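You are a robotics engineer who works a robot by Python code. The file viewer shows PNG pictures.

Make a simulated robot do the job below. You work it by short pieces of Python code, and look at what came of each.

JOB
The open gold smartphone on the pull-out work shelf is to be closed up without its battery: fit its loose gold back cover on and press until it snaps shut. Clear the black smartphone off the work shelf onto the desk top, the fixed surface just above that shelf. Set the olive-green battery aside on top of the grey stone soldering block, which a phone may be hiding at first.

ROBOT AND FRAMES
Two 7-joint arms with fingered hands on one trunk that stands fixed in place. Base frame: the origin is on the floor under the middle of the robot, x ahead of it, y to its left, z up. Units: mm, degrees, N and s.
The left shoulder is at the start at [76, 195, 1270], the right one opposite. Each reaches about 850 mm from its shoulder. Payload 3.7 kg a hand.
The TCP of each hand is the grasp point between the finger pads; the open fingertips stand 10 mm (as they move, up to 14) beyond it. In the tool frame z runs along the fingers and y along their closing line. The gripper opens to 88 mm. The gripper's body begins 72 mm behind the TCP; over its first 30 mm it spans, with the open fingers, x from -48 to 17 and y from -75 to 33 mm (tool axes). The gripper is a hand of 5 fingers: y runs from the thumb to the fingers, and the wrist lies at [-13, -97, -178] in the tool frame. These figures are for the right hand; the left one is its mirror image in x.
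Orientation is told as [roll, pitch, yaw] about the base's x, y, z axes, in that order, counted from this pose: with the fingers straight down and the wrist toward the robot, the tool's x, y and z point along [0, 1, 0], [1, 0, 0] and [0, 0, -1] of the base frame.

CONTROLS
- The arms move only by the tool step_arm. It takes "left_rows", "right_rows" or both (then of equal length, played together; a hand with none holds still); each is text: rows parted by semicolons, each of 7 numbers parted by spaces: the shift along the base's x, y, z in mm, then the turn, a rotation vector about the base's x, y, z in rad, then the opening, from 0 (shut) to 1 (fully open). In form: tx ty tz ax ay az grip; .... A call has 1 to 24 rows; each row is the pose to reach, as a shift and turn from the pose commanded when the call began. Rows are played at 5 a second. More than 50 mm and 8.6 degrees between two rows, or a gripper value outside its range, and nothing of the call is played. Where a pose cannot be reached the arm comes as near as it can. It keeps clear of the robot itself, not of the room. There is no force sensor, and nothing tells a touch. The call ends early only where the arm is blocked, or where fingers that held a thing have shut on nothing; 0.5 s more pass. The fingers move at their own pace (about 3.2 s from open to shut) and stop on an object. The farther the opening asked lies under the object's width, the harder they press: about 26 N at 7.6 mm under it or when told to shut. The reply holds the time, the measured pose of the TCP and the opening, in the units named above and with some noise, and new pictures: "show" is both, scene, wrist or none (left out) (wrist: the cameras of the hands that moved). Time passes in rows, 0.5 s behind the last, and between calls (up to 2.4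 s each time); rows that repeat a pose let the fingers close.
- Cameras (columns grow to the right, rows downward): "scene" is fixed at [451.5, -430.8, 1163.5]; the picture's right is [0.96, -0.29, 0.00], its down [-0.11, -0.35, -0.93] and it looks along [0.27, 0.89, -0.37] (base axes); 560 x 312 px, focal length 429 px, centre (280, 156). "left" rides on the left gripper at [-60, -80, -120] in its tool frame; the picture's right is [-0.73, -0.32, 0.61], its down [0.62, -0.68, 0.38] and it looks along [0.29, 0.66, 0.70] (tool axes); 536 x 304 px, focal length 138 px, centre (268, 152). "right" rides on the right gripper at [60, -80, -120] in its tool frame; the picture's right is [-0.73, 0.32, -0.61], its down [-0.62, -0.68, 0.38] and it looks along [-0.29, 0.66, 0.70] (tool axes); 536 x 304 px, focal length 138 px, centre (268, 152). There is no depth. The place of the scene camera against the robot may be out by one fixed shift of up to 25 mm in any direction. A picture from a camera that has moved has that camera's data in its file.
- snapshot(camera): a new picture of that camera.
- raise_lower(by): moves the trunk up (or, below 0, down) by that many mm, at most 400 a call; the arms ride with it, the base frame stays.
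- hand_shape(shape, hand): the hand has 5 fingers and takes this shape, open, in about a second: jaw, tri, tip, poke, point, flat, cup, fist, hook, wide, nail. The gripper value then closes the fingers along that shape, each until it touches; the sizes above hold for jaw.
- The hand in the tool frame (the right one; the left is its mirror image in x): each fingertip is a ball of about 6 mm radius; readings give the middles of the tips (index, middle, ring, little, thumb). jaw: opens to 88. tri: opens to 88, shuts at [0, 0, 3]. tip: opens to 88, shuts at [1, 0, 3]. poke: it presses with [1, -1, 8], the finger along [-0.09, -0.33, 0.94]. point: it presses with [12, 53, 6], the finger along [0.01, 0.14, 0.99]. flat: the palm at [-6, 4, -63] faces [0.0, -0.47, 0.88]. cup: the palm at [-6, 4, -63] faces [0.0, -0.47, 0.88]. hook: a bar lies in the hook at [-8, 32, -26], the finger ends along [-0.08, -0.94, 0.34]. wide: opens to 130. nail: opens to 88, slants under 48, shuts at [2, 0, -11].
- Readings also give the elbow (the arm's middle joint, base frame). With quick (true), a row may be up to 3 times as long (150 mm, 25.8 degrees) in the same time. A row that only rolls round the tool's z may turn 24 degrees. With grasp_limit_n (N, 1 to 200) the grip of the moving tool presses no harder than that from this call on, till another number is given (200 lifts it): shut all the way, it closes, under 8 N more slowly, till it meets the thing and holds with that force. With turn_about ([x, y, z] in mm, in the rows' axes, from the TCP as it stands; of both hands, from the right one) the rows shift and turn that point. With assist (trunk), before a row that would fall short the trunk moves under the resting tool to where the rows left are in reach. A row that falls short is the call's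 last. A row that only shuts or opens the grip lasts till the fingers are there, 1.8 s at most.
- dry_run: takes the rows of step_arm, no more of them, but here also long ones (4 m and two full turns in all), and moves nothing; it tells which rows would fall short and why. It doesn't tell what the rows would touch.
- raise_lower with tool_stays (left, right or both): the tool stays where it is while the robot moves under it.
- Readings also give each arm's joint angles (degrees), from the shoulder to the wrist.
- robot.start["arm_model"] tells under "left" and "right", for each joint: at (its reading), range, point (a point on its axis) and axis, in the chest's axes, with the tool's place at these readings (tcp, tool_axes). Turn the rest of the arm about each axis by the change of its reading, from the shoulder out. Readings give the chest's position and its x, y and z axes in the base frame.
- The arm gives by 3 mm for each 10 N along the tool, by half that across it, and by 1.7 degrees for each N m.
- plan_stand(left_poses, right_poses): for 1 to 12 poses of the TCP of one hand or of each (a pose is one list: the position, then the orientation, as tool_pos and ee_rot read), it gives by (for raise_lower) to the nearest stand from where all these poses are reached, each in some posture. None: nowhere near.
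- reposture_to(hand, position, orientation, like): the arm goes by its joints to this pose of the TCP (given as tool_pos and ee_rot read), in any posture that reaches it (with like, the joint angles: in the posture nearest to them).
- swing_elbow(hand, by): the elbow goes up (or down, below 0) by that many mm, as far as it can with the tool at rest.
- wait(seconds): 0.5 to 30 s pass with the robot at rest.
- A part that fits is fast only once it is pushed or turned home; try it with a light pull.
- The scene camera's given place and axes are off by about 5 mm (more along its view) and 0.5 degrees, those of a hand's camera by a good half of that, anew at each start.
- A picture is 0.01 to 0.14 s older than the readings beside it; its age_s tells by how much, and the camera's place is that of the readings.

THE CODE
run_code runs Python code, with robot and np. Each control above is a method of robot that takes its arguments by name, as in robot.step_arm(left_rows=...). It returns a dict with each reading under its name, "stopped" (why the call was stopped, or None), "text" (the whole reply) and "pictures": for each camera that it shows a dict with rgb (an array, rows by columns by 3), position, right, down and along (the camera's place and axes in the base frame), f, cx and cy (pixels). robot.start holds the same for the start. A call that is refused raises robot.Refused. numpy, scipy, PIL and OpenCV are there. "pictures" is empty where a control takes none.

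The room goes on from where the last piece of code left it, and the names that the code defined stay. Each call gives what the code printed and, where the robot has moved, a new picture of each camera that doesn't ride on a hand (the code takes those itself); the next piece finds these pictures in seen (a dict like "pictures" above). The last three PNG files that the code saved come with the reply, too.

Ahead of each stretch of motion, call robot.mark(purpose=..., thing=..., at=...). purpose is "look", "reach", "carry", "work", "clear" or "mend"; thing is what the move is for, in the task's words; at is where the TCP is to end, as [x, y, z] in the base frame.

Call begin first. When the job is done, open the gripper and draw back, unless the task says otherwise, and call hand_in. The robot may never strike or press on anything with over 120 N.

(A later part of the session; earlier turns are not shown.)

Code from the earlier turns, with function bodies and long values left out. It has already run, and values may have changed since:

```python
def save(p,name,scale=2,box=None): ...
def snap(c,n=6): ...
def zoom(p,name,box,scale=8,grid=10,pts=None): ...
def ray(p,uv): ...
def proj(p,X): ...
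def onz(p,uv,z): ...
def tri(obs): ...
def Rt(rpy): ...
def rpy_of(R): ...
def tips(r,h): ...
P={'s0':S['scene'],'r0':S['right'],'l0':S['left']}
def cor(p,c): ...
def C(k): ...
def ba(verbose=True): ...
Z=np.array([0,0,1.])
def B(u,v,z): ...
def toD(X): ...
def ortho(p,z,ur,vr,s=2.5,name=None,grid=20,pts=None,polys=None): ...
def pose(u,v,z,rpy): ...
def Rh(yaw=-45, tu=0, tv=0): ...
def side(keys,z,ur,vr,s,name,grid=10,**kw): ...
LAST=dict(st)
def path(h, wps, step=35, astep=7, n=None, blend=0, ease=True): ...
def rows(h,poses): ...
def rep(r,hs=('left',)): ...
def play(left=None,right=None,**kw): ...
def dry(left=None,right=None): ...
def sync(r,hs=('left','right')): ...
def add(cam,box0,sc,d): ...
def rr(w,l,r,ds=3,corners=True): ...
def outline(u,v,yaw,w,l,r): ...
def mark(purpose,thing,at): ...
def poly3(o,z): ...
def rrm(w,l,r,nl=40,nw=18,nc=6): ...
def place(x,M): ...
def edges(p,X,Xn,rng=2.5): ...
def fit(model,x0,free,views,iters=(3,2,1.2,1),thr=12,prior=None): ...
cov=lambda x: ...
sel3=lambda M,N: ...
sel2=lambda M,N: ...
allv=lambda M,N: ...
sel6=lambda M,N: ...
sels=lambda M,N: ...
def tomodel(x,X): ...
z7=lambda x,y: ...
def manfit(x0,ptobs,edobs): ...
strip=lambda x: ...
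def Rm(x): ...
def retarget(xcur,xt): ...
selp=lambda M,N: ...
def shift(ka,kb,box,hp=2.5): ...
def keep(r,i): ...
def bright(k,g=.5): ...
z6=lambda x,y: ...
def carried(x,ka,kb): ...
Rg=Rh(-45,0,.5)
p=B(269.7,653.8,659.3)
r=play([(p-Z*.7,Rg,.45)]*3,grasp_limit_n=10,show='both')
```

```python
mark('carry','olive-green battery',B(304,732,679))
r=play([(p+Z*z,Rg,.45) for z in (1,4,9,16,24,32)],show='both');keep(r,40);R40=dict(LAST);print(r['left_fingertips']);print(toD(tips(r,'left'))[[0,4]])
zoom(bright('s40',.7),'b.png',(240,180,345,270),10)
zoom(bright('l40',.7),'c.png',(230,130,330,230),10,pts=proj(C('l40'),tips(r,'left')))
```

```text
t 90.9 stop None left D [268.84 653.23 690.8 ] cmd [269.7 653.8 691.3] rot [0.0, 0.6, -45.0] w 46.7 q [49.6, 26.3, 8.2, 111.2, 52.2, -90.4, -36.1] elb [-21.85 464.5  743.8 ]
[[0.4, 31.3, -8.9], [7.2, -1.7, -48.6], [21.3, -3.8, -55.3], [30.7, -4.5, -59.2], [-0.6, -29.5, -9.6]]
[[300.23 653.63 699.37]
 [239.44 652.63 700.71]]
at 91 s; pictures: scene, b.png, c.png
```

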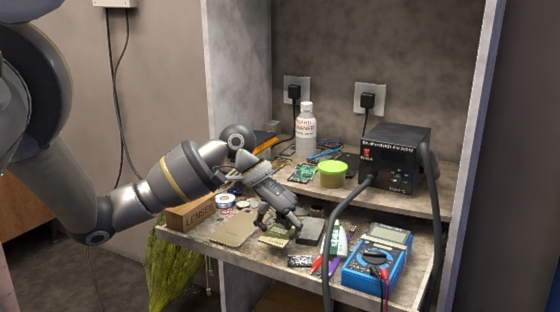

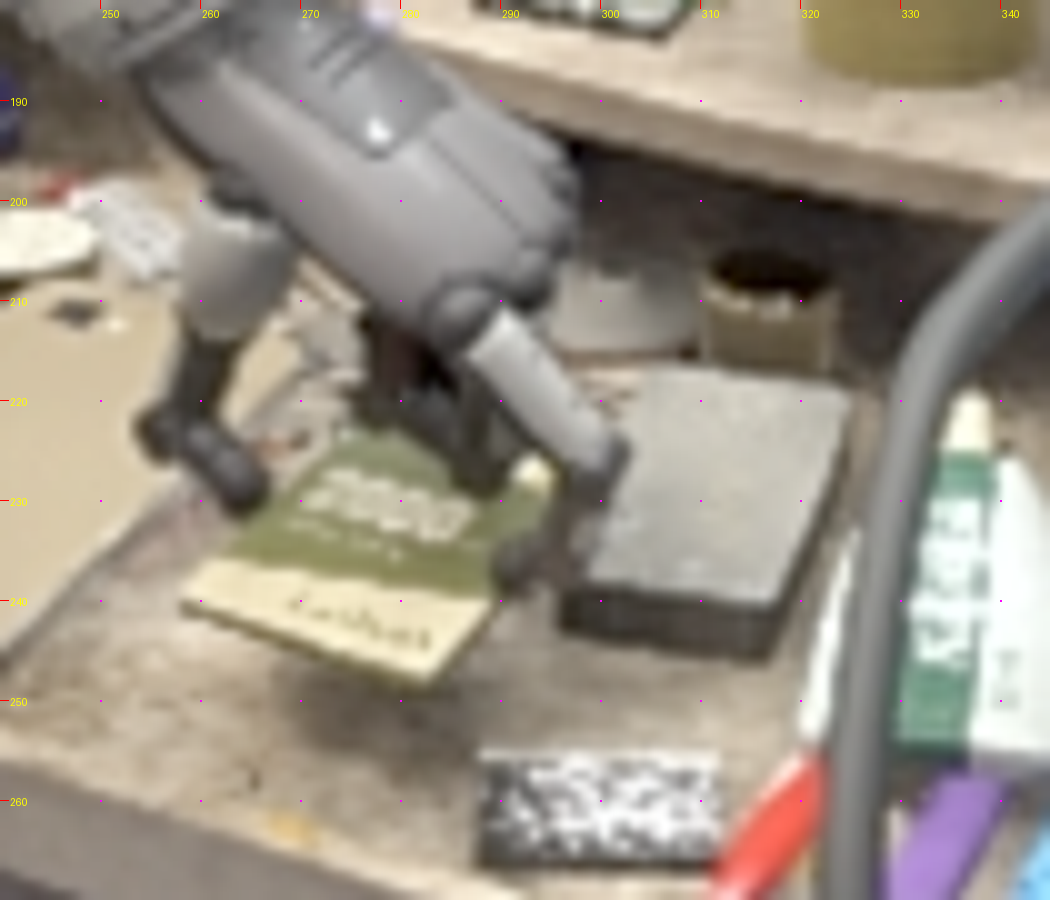

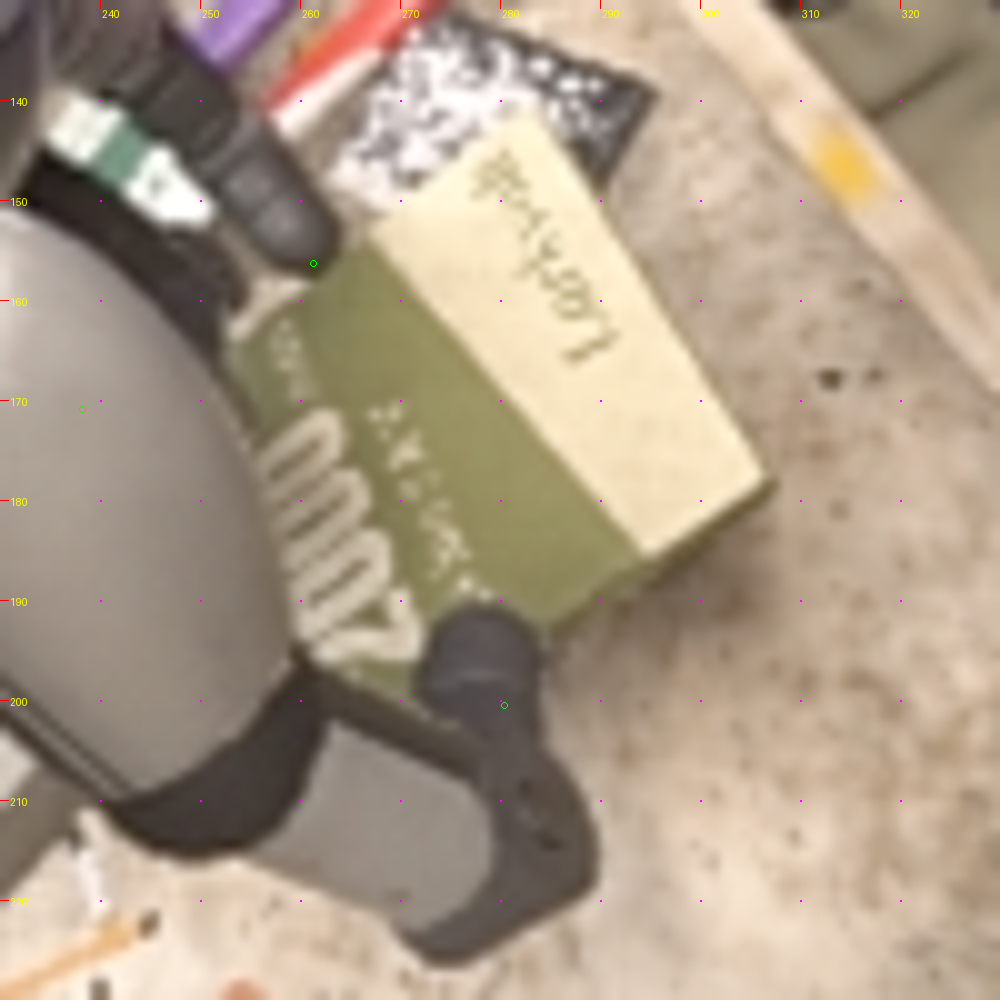

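```python
Rs=Rh(-33.5,0,.5);p=B(303.2,732.5,679.5)
pp=path('left',[(B(290,700,698),Rh(-38,0,.5),.45),(p+Z*15,Rs,.45)],step=20,blend=1)+[(p+Z*z,Rs,.45) for z in (9,4,1.5)]
r=play(pp,show='both');keep(r,41);print(r['left_fingertips']);print(toD(tips(r,'left'))[[0,4]])
zoom(bright('s41',.7),'b.png',(260,170,365,270),9)
zoom(bright('l41',.7),'a.png',(220,120,340,240),8)
side(['l30','l41','s41'],683,(245,365),(670,800),4.4,'c.png',polys=[outline(303.5,734.5,11.5,45,86,1),outline(304,732.5,11.5,56,68,1)])
```

```text
t 92.9 stop None left D [302.57 732.35 681.3 ] cmd [303.2 732.5 681. ] rot [0.2, 0.5, -33.4] w 46.7 q [60.8, 24.8, 5.6, 95.0, 44.7, -84.3, -33.3] elb [ 24.47 500.35 756.8 ]
[[0.4, 31.3, -8.9], [7.2, -1.7, -48.6], [21.3, -3.8, -55.3], [30.7, -4.5, -59.2], [-0.6, -29.5, -9.6]]
[[333.23 739.02 689.93]
 [273.88 725.82 691.15]]
at 93 s; pictures: scene, b.png, a.png, c.png
```

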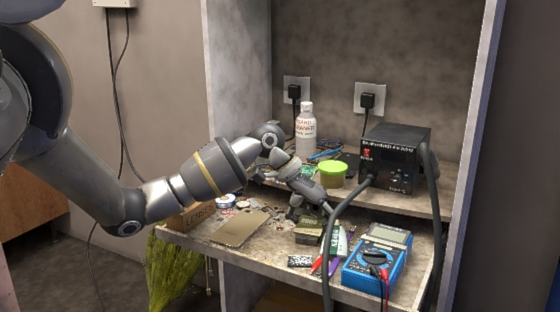

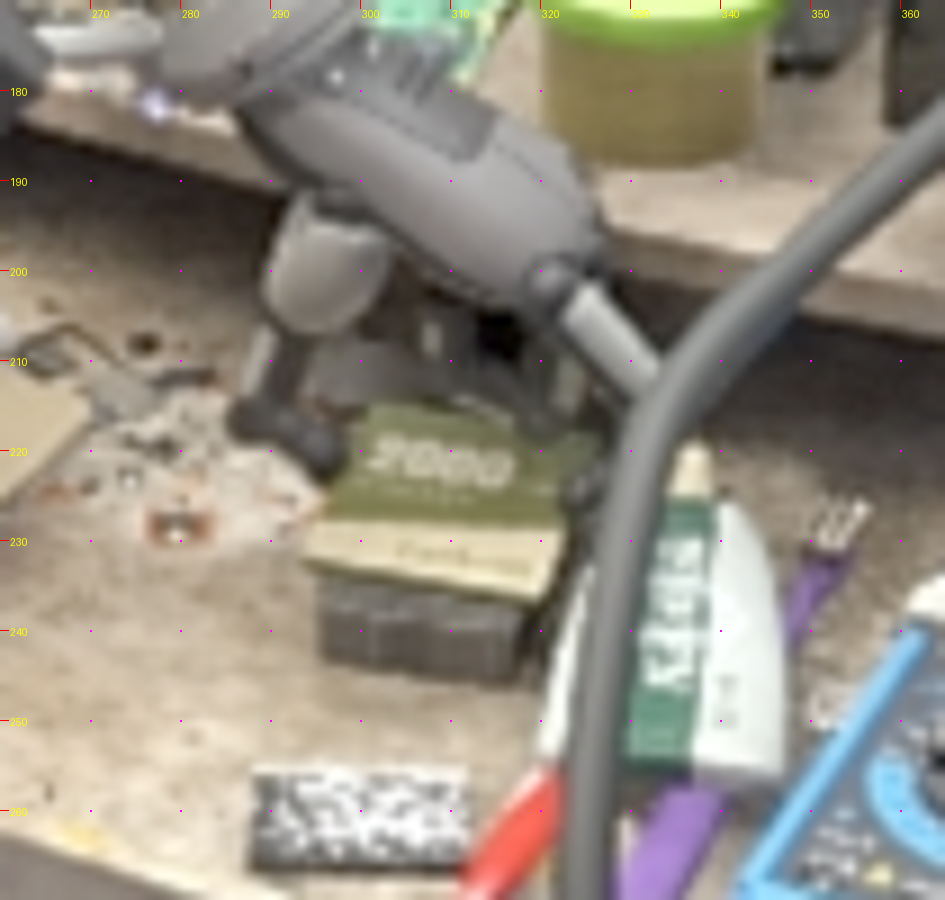

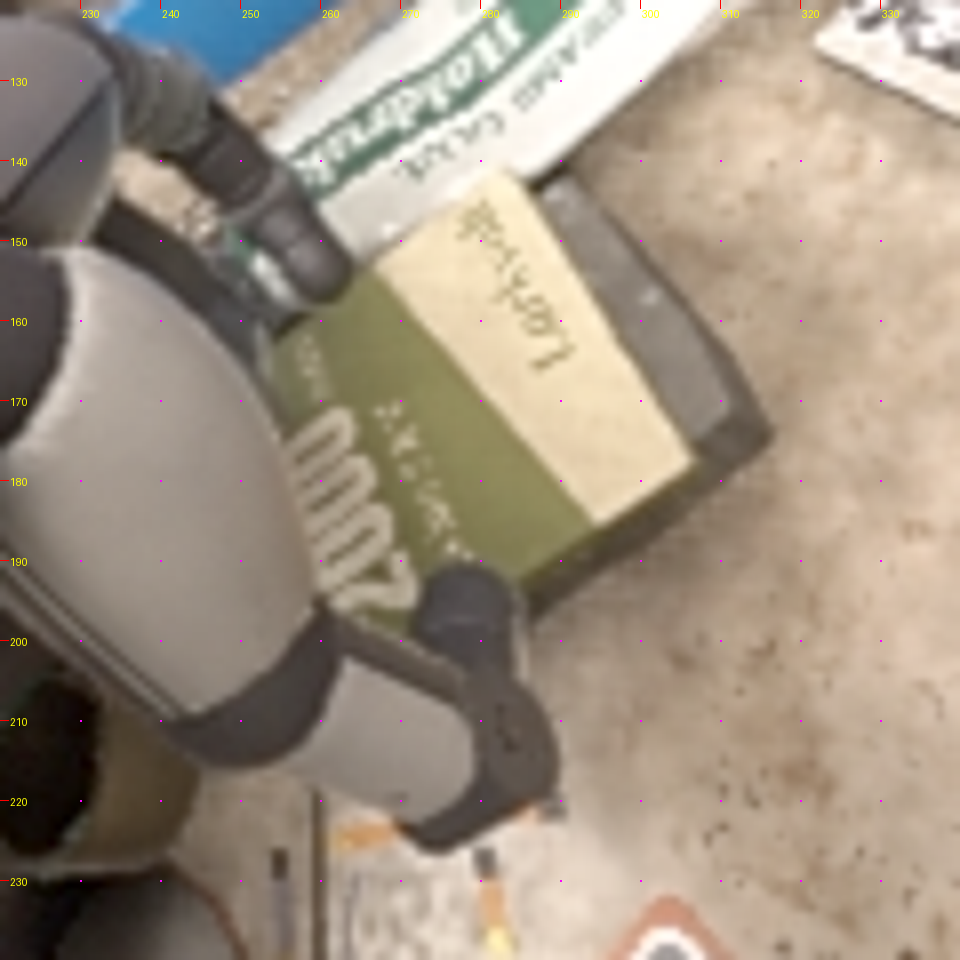

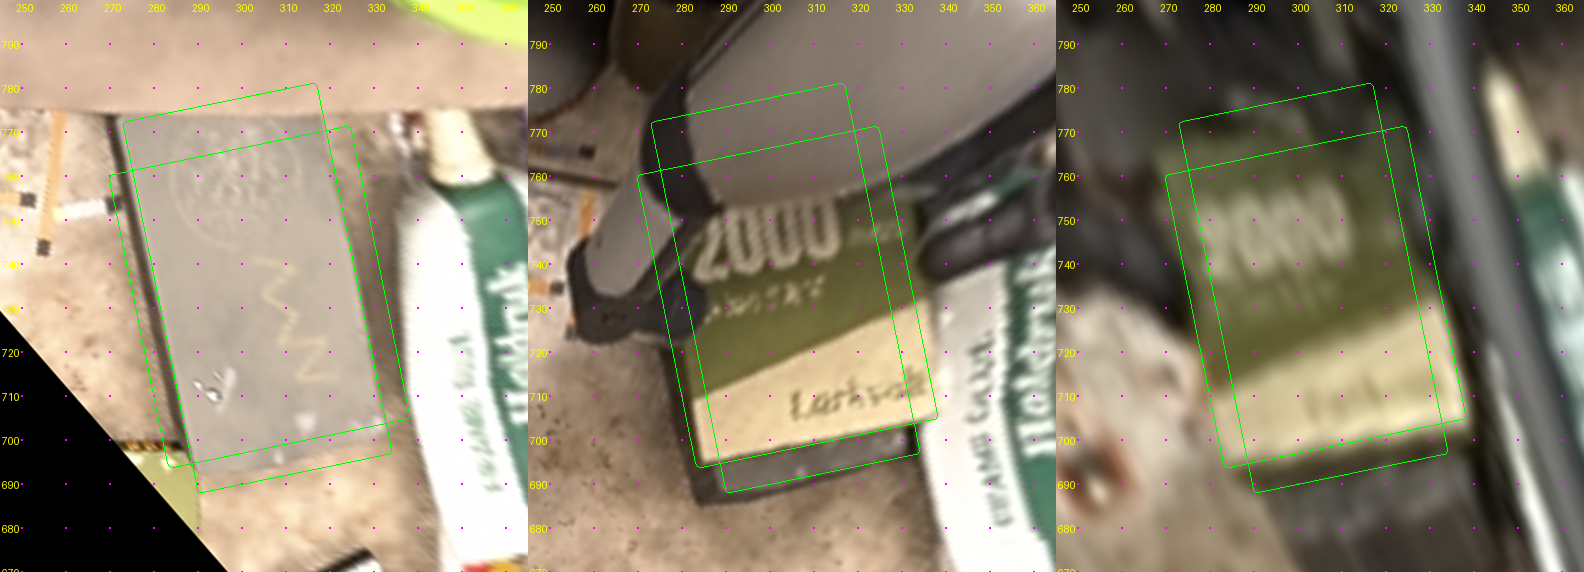

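```python
p=B(303.2,733,678.7)
r=play([(p,Rs,.45)])
mark('clear','olive-green battery',B(265,620,800))
r=play([(p,Rs,.58),(p+Z*3,Rs,.61),(p+Z*10,Rs,.64),(p+B(-1,-3,24),Rs,.68)],show='wrist');keep(r,42)
zoom(bright('l42',.7),'a.png',(220,120,340,240),8)
r=play(path('left',[(B(290,700,750),Rh(-38,3),.85),(B(265,620,800),Rh(-45,3),1)],step=30,blend=1))
P['l43']=snap('left',4);P['s43']=snap('scene',6)
zoom(bright('s43',.85),'b.png',(145,95,445,312),5,grid=20)
save(bright('l43',.85),'c.png',3)
```

```text
t 93.6 stop None left D [302.15 733.76 679.5 ] cmd [303.2 733.  678.7] rot [0.2, 0.5, -33.4] w 46.7 q [60.7, 24.8, 5.7, 94.6, 44.7, -84.0, -33.6] elb [ 23.19 500.49 756.9 ]
t 94.9 stop None left D [302.22 729.31 702.7 ] cmd [302.2 730.  702.7] rot [0.2, 0.5, -33.4] w 59.7 q [61.9, 24.9, 6.4, 97.6, 44.7, -87.8, -31.6] elb [ 23.12 500.99 761.9 ]
t 96.8 stop None left D [265.8  620.91 801.1 ] cmd [265. 620. 800.] rot [3.3, 0.1, -44.9] w 86.2 q [55.2, 36.4, 6.0, 127.0, 60.3, -97.7, -17.7] elb [-44.83 513.36 780.7 ]
at 97 s; pictures: scene, a.png, b.png, c.png
```

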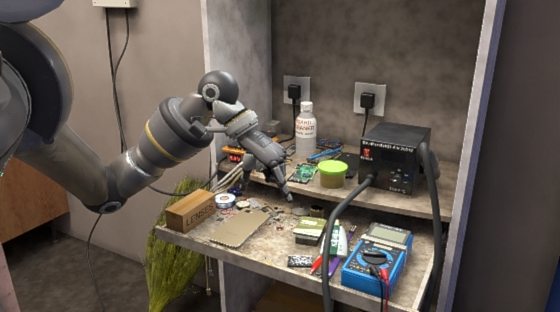

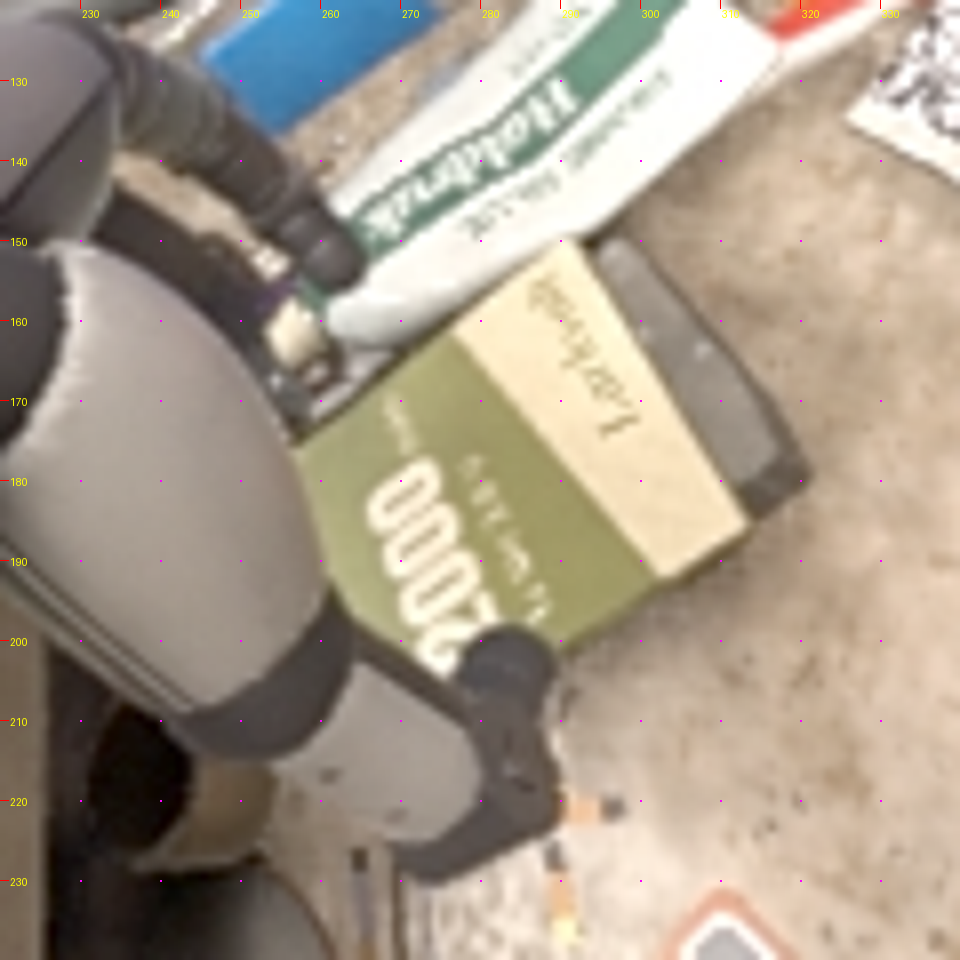

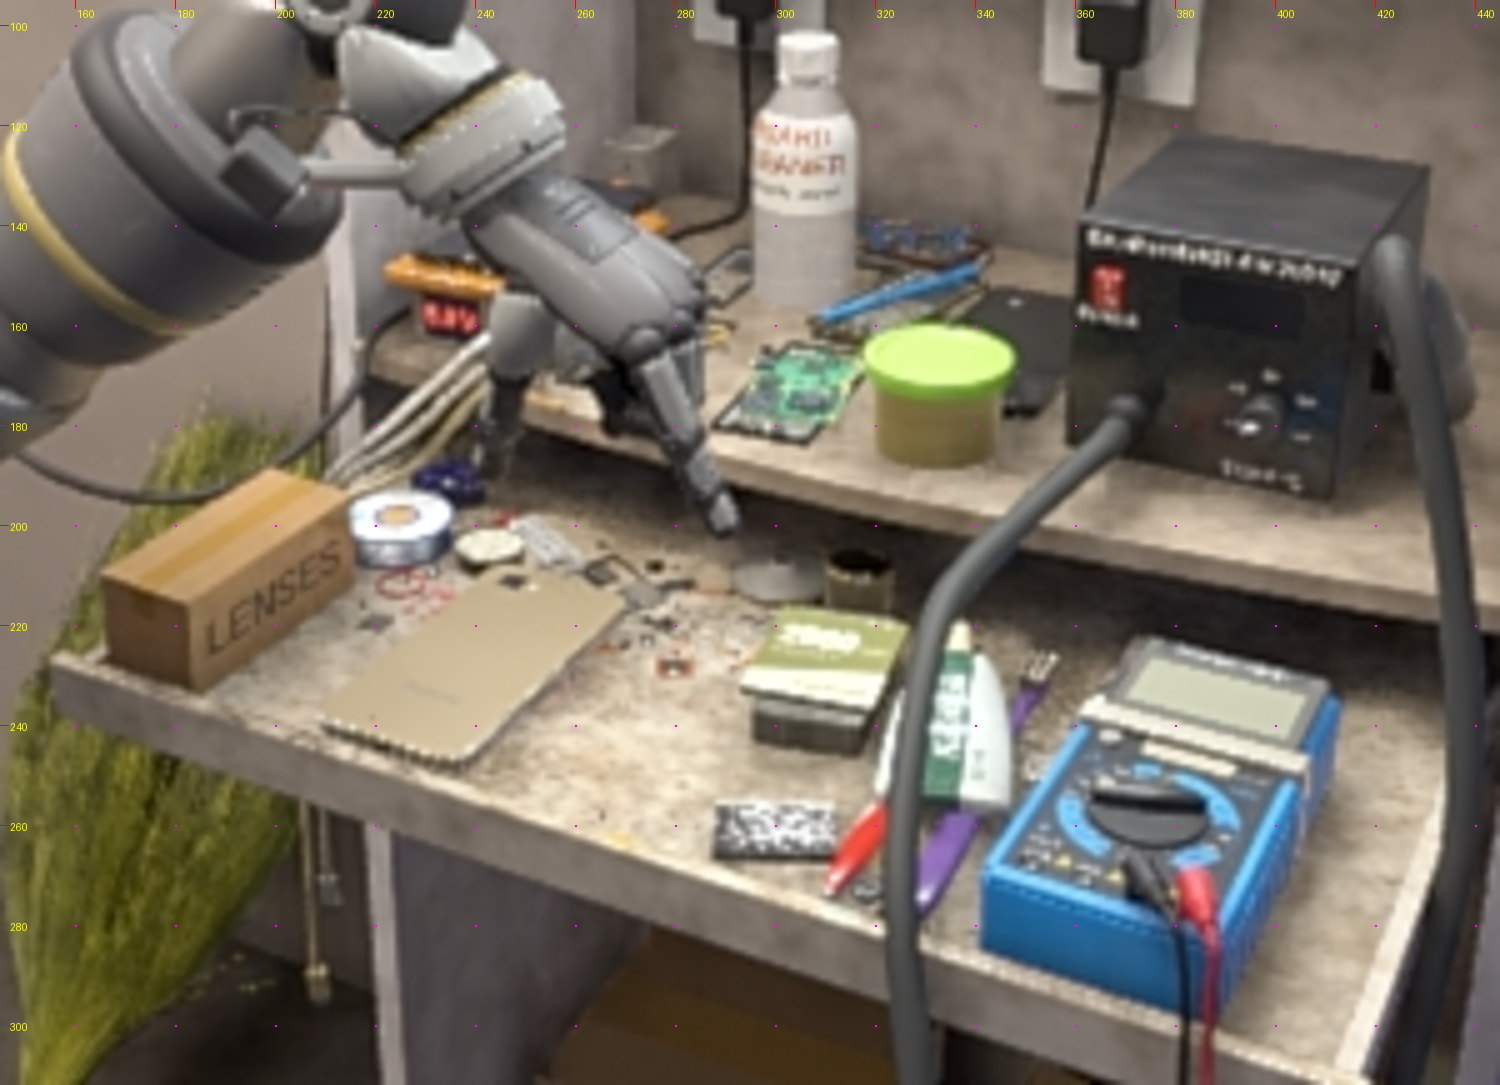

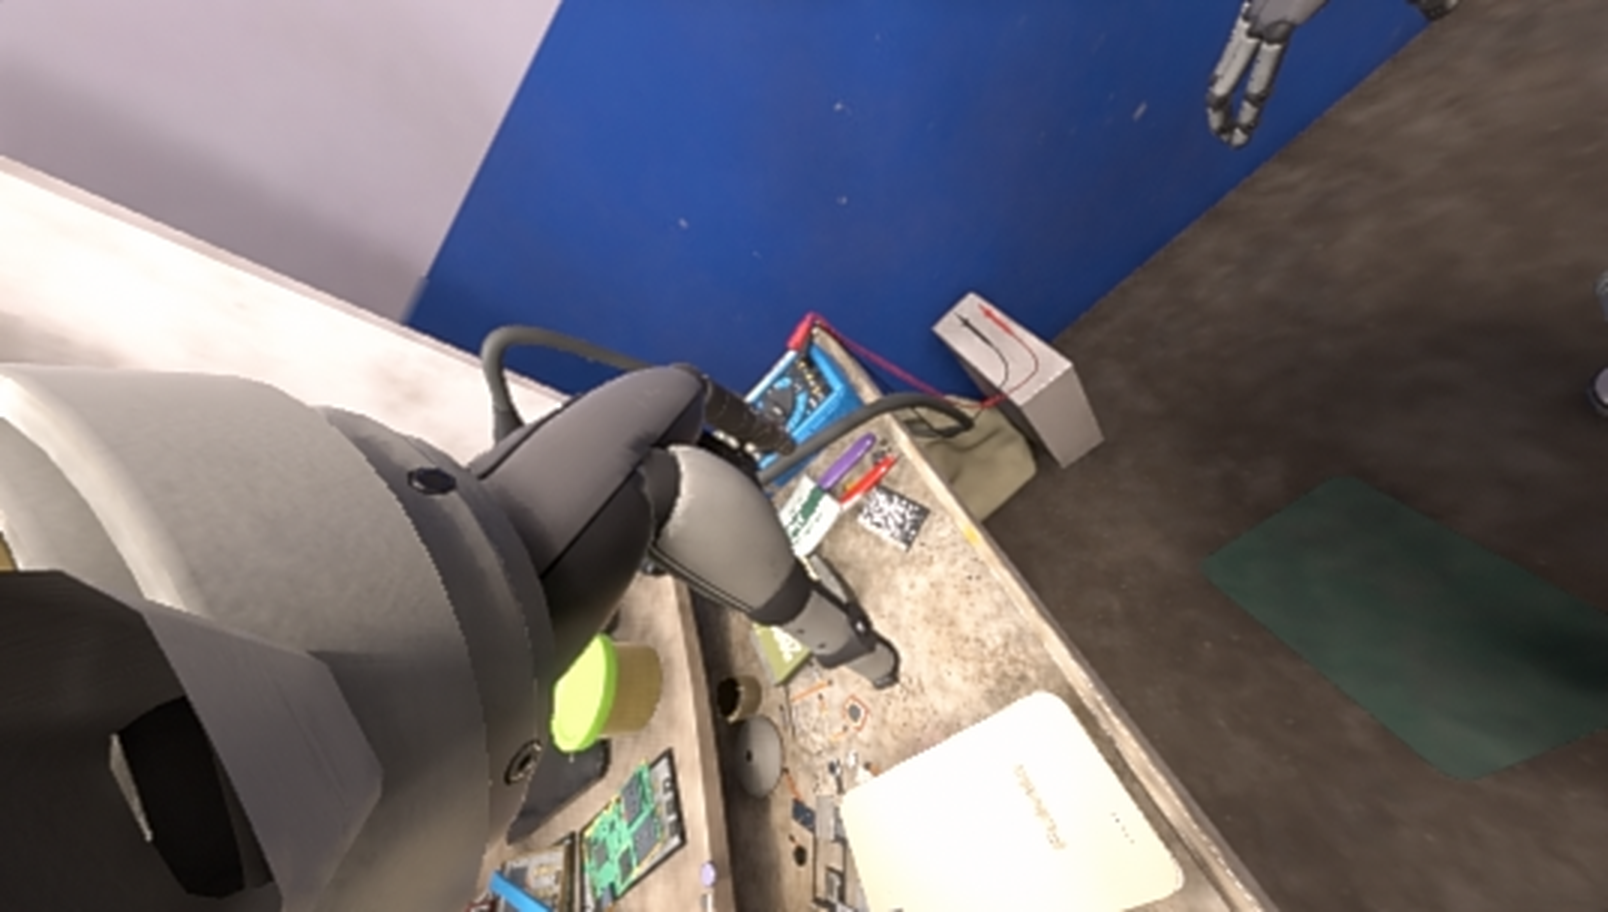

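Request:
hand_in()

```text
Handed in.
```

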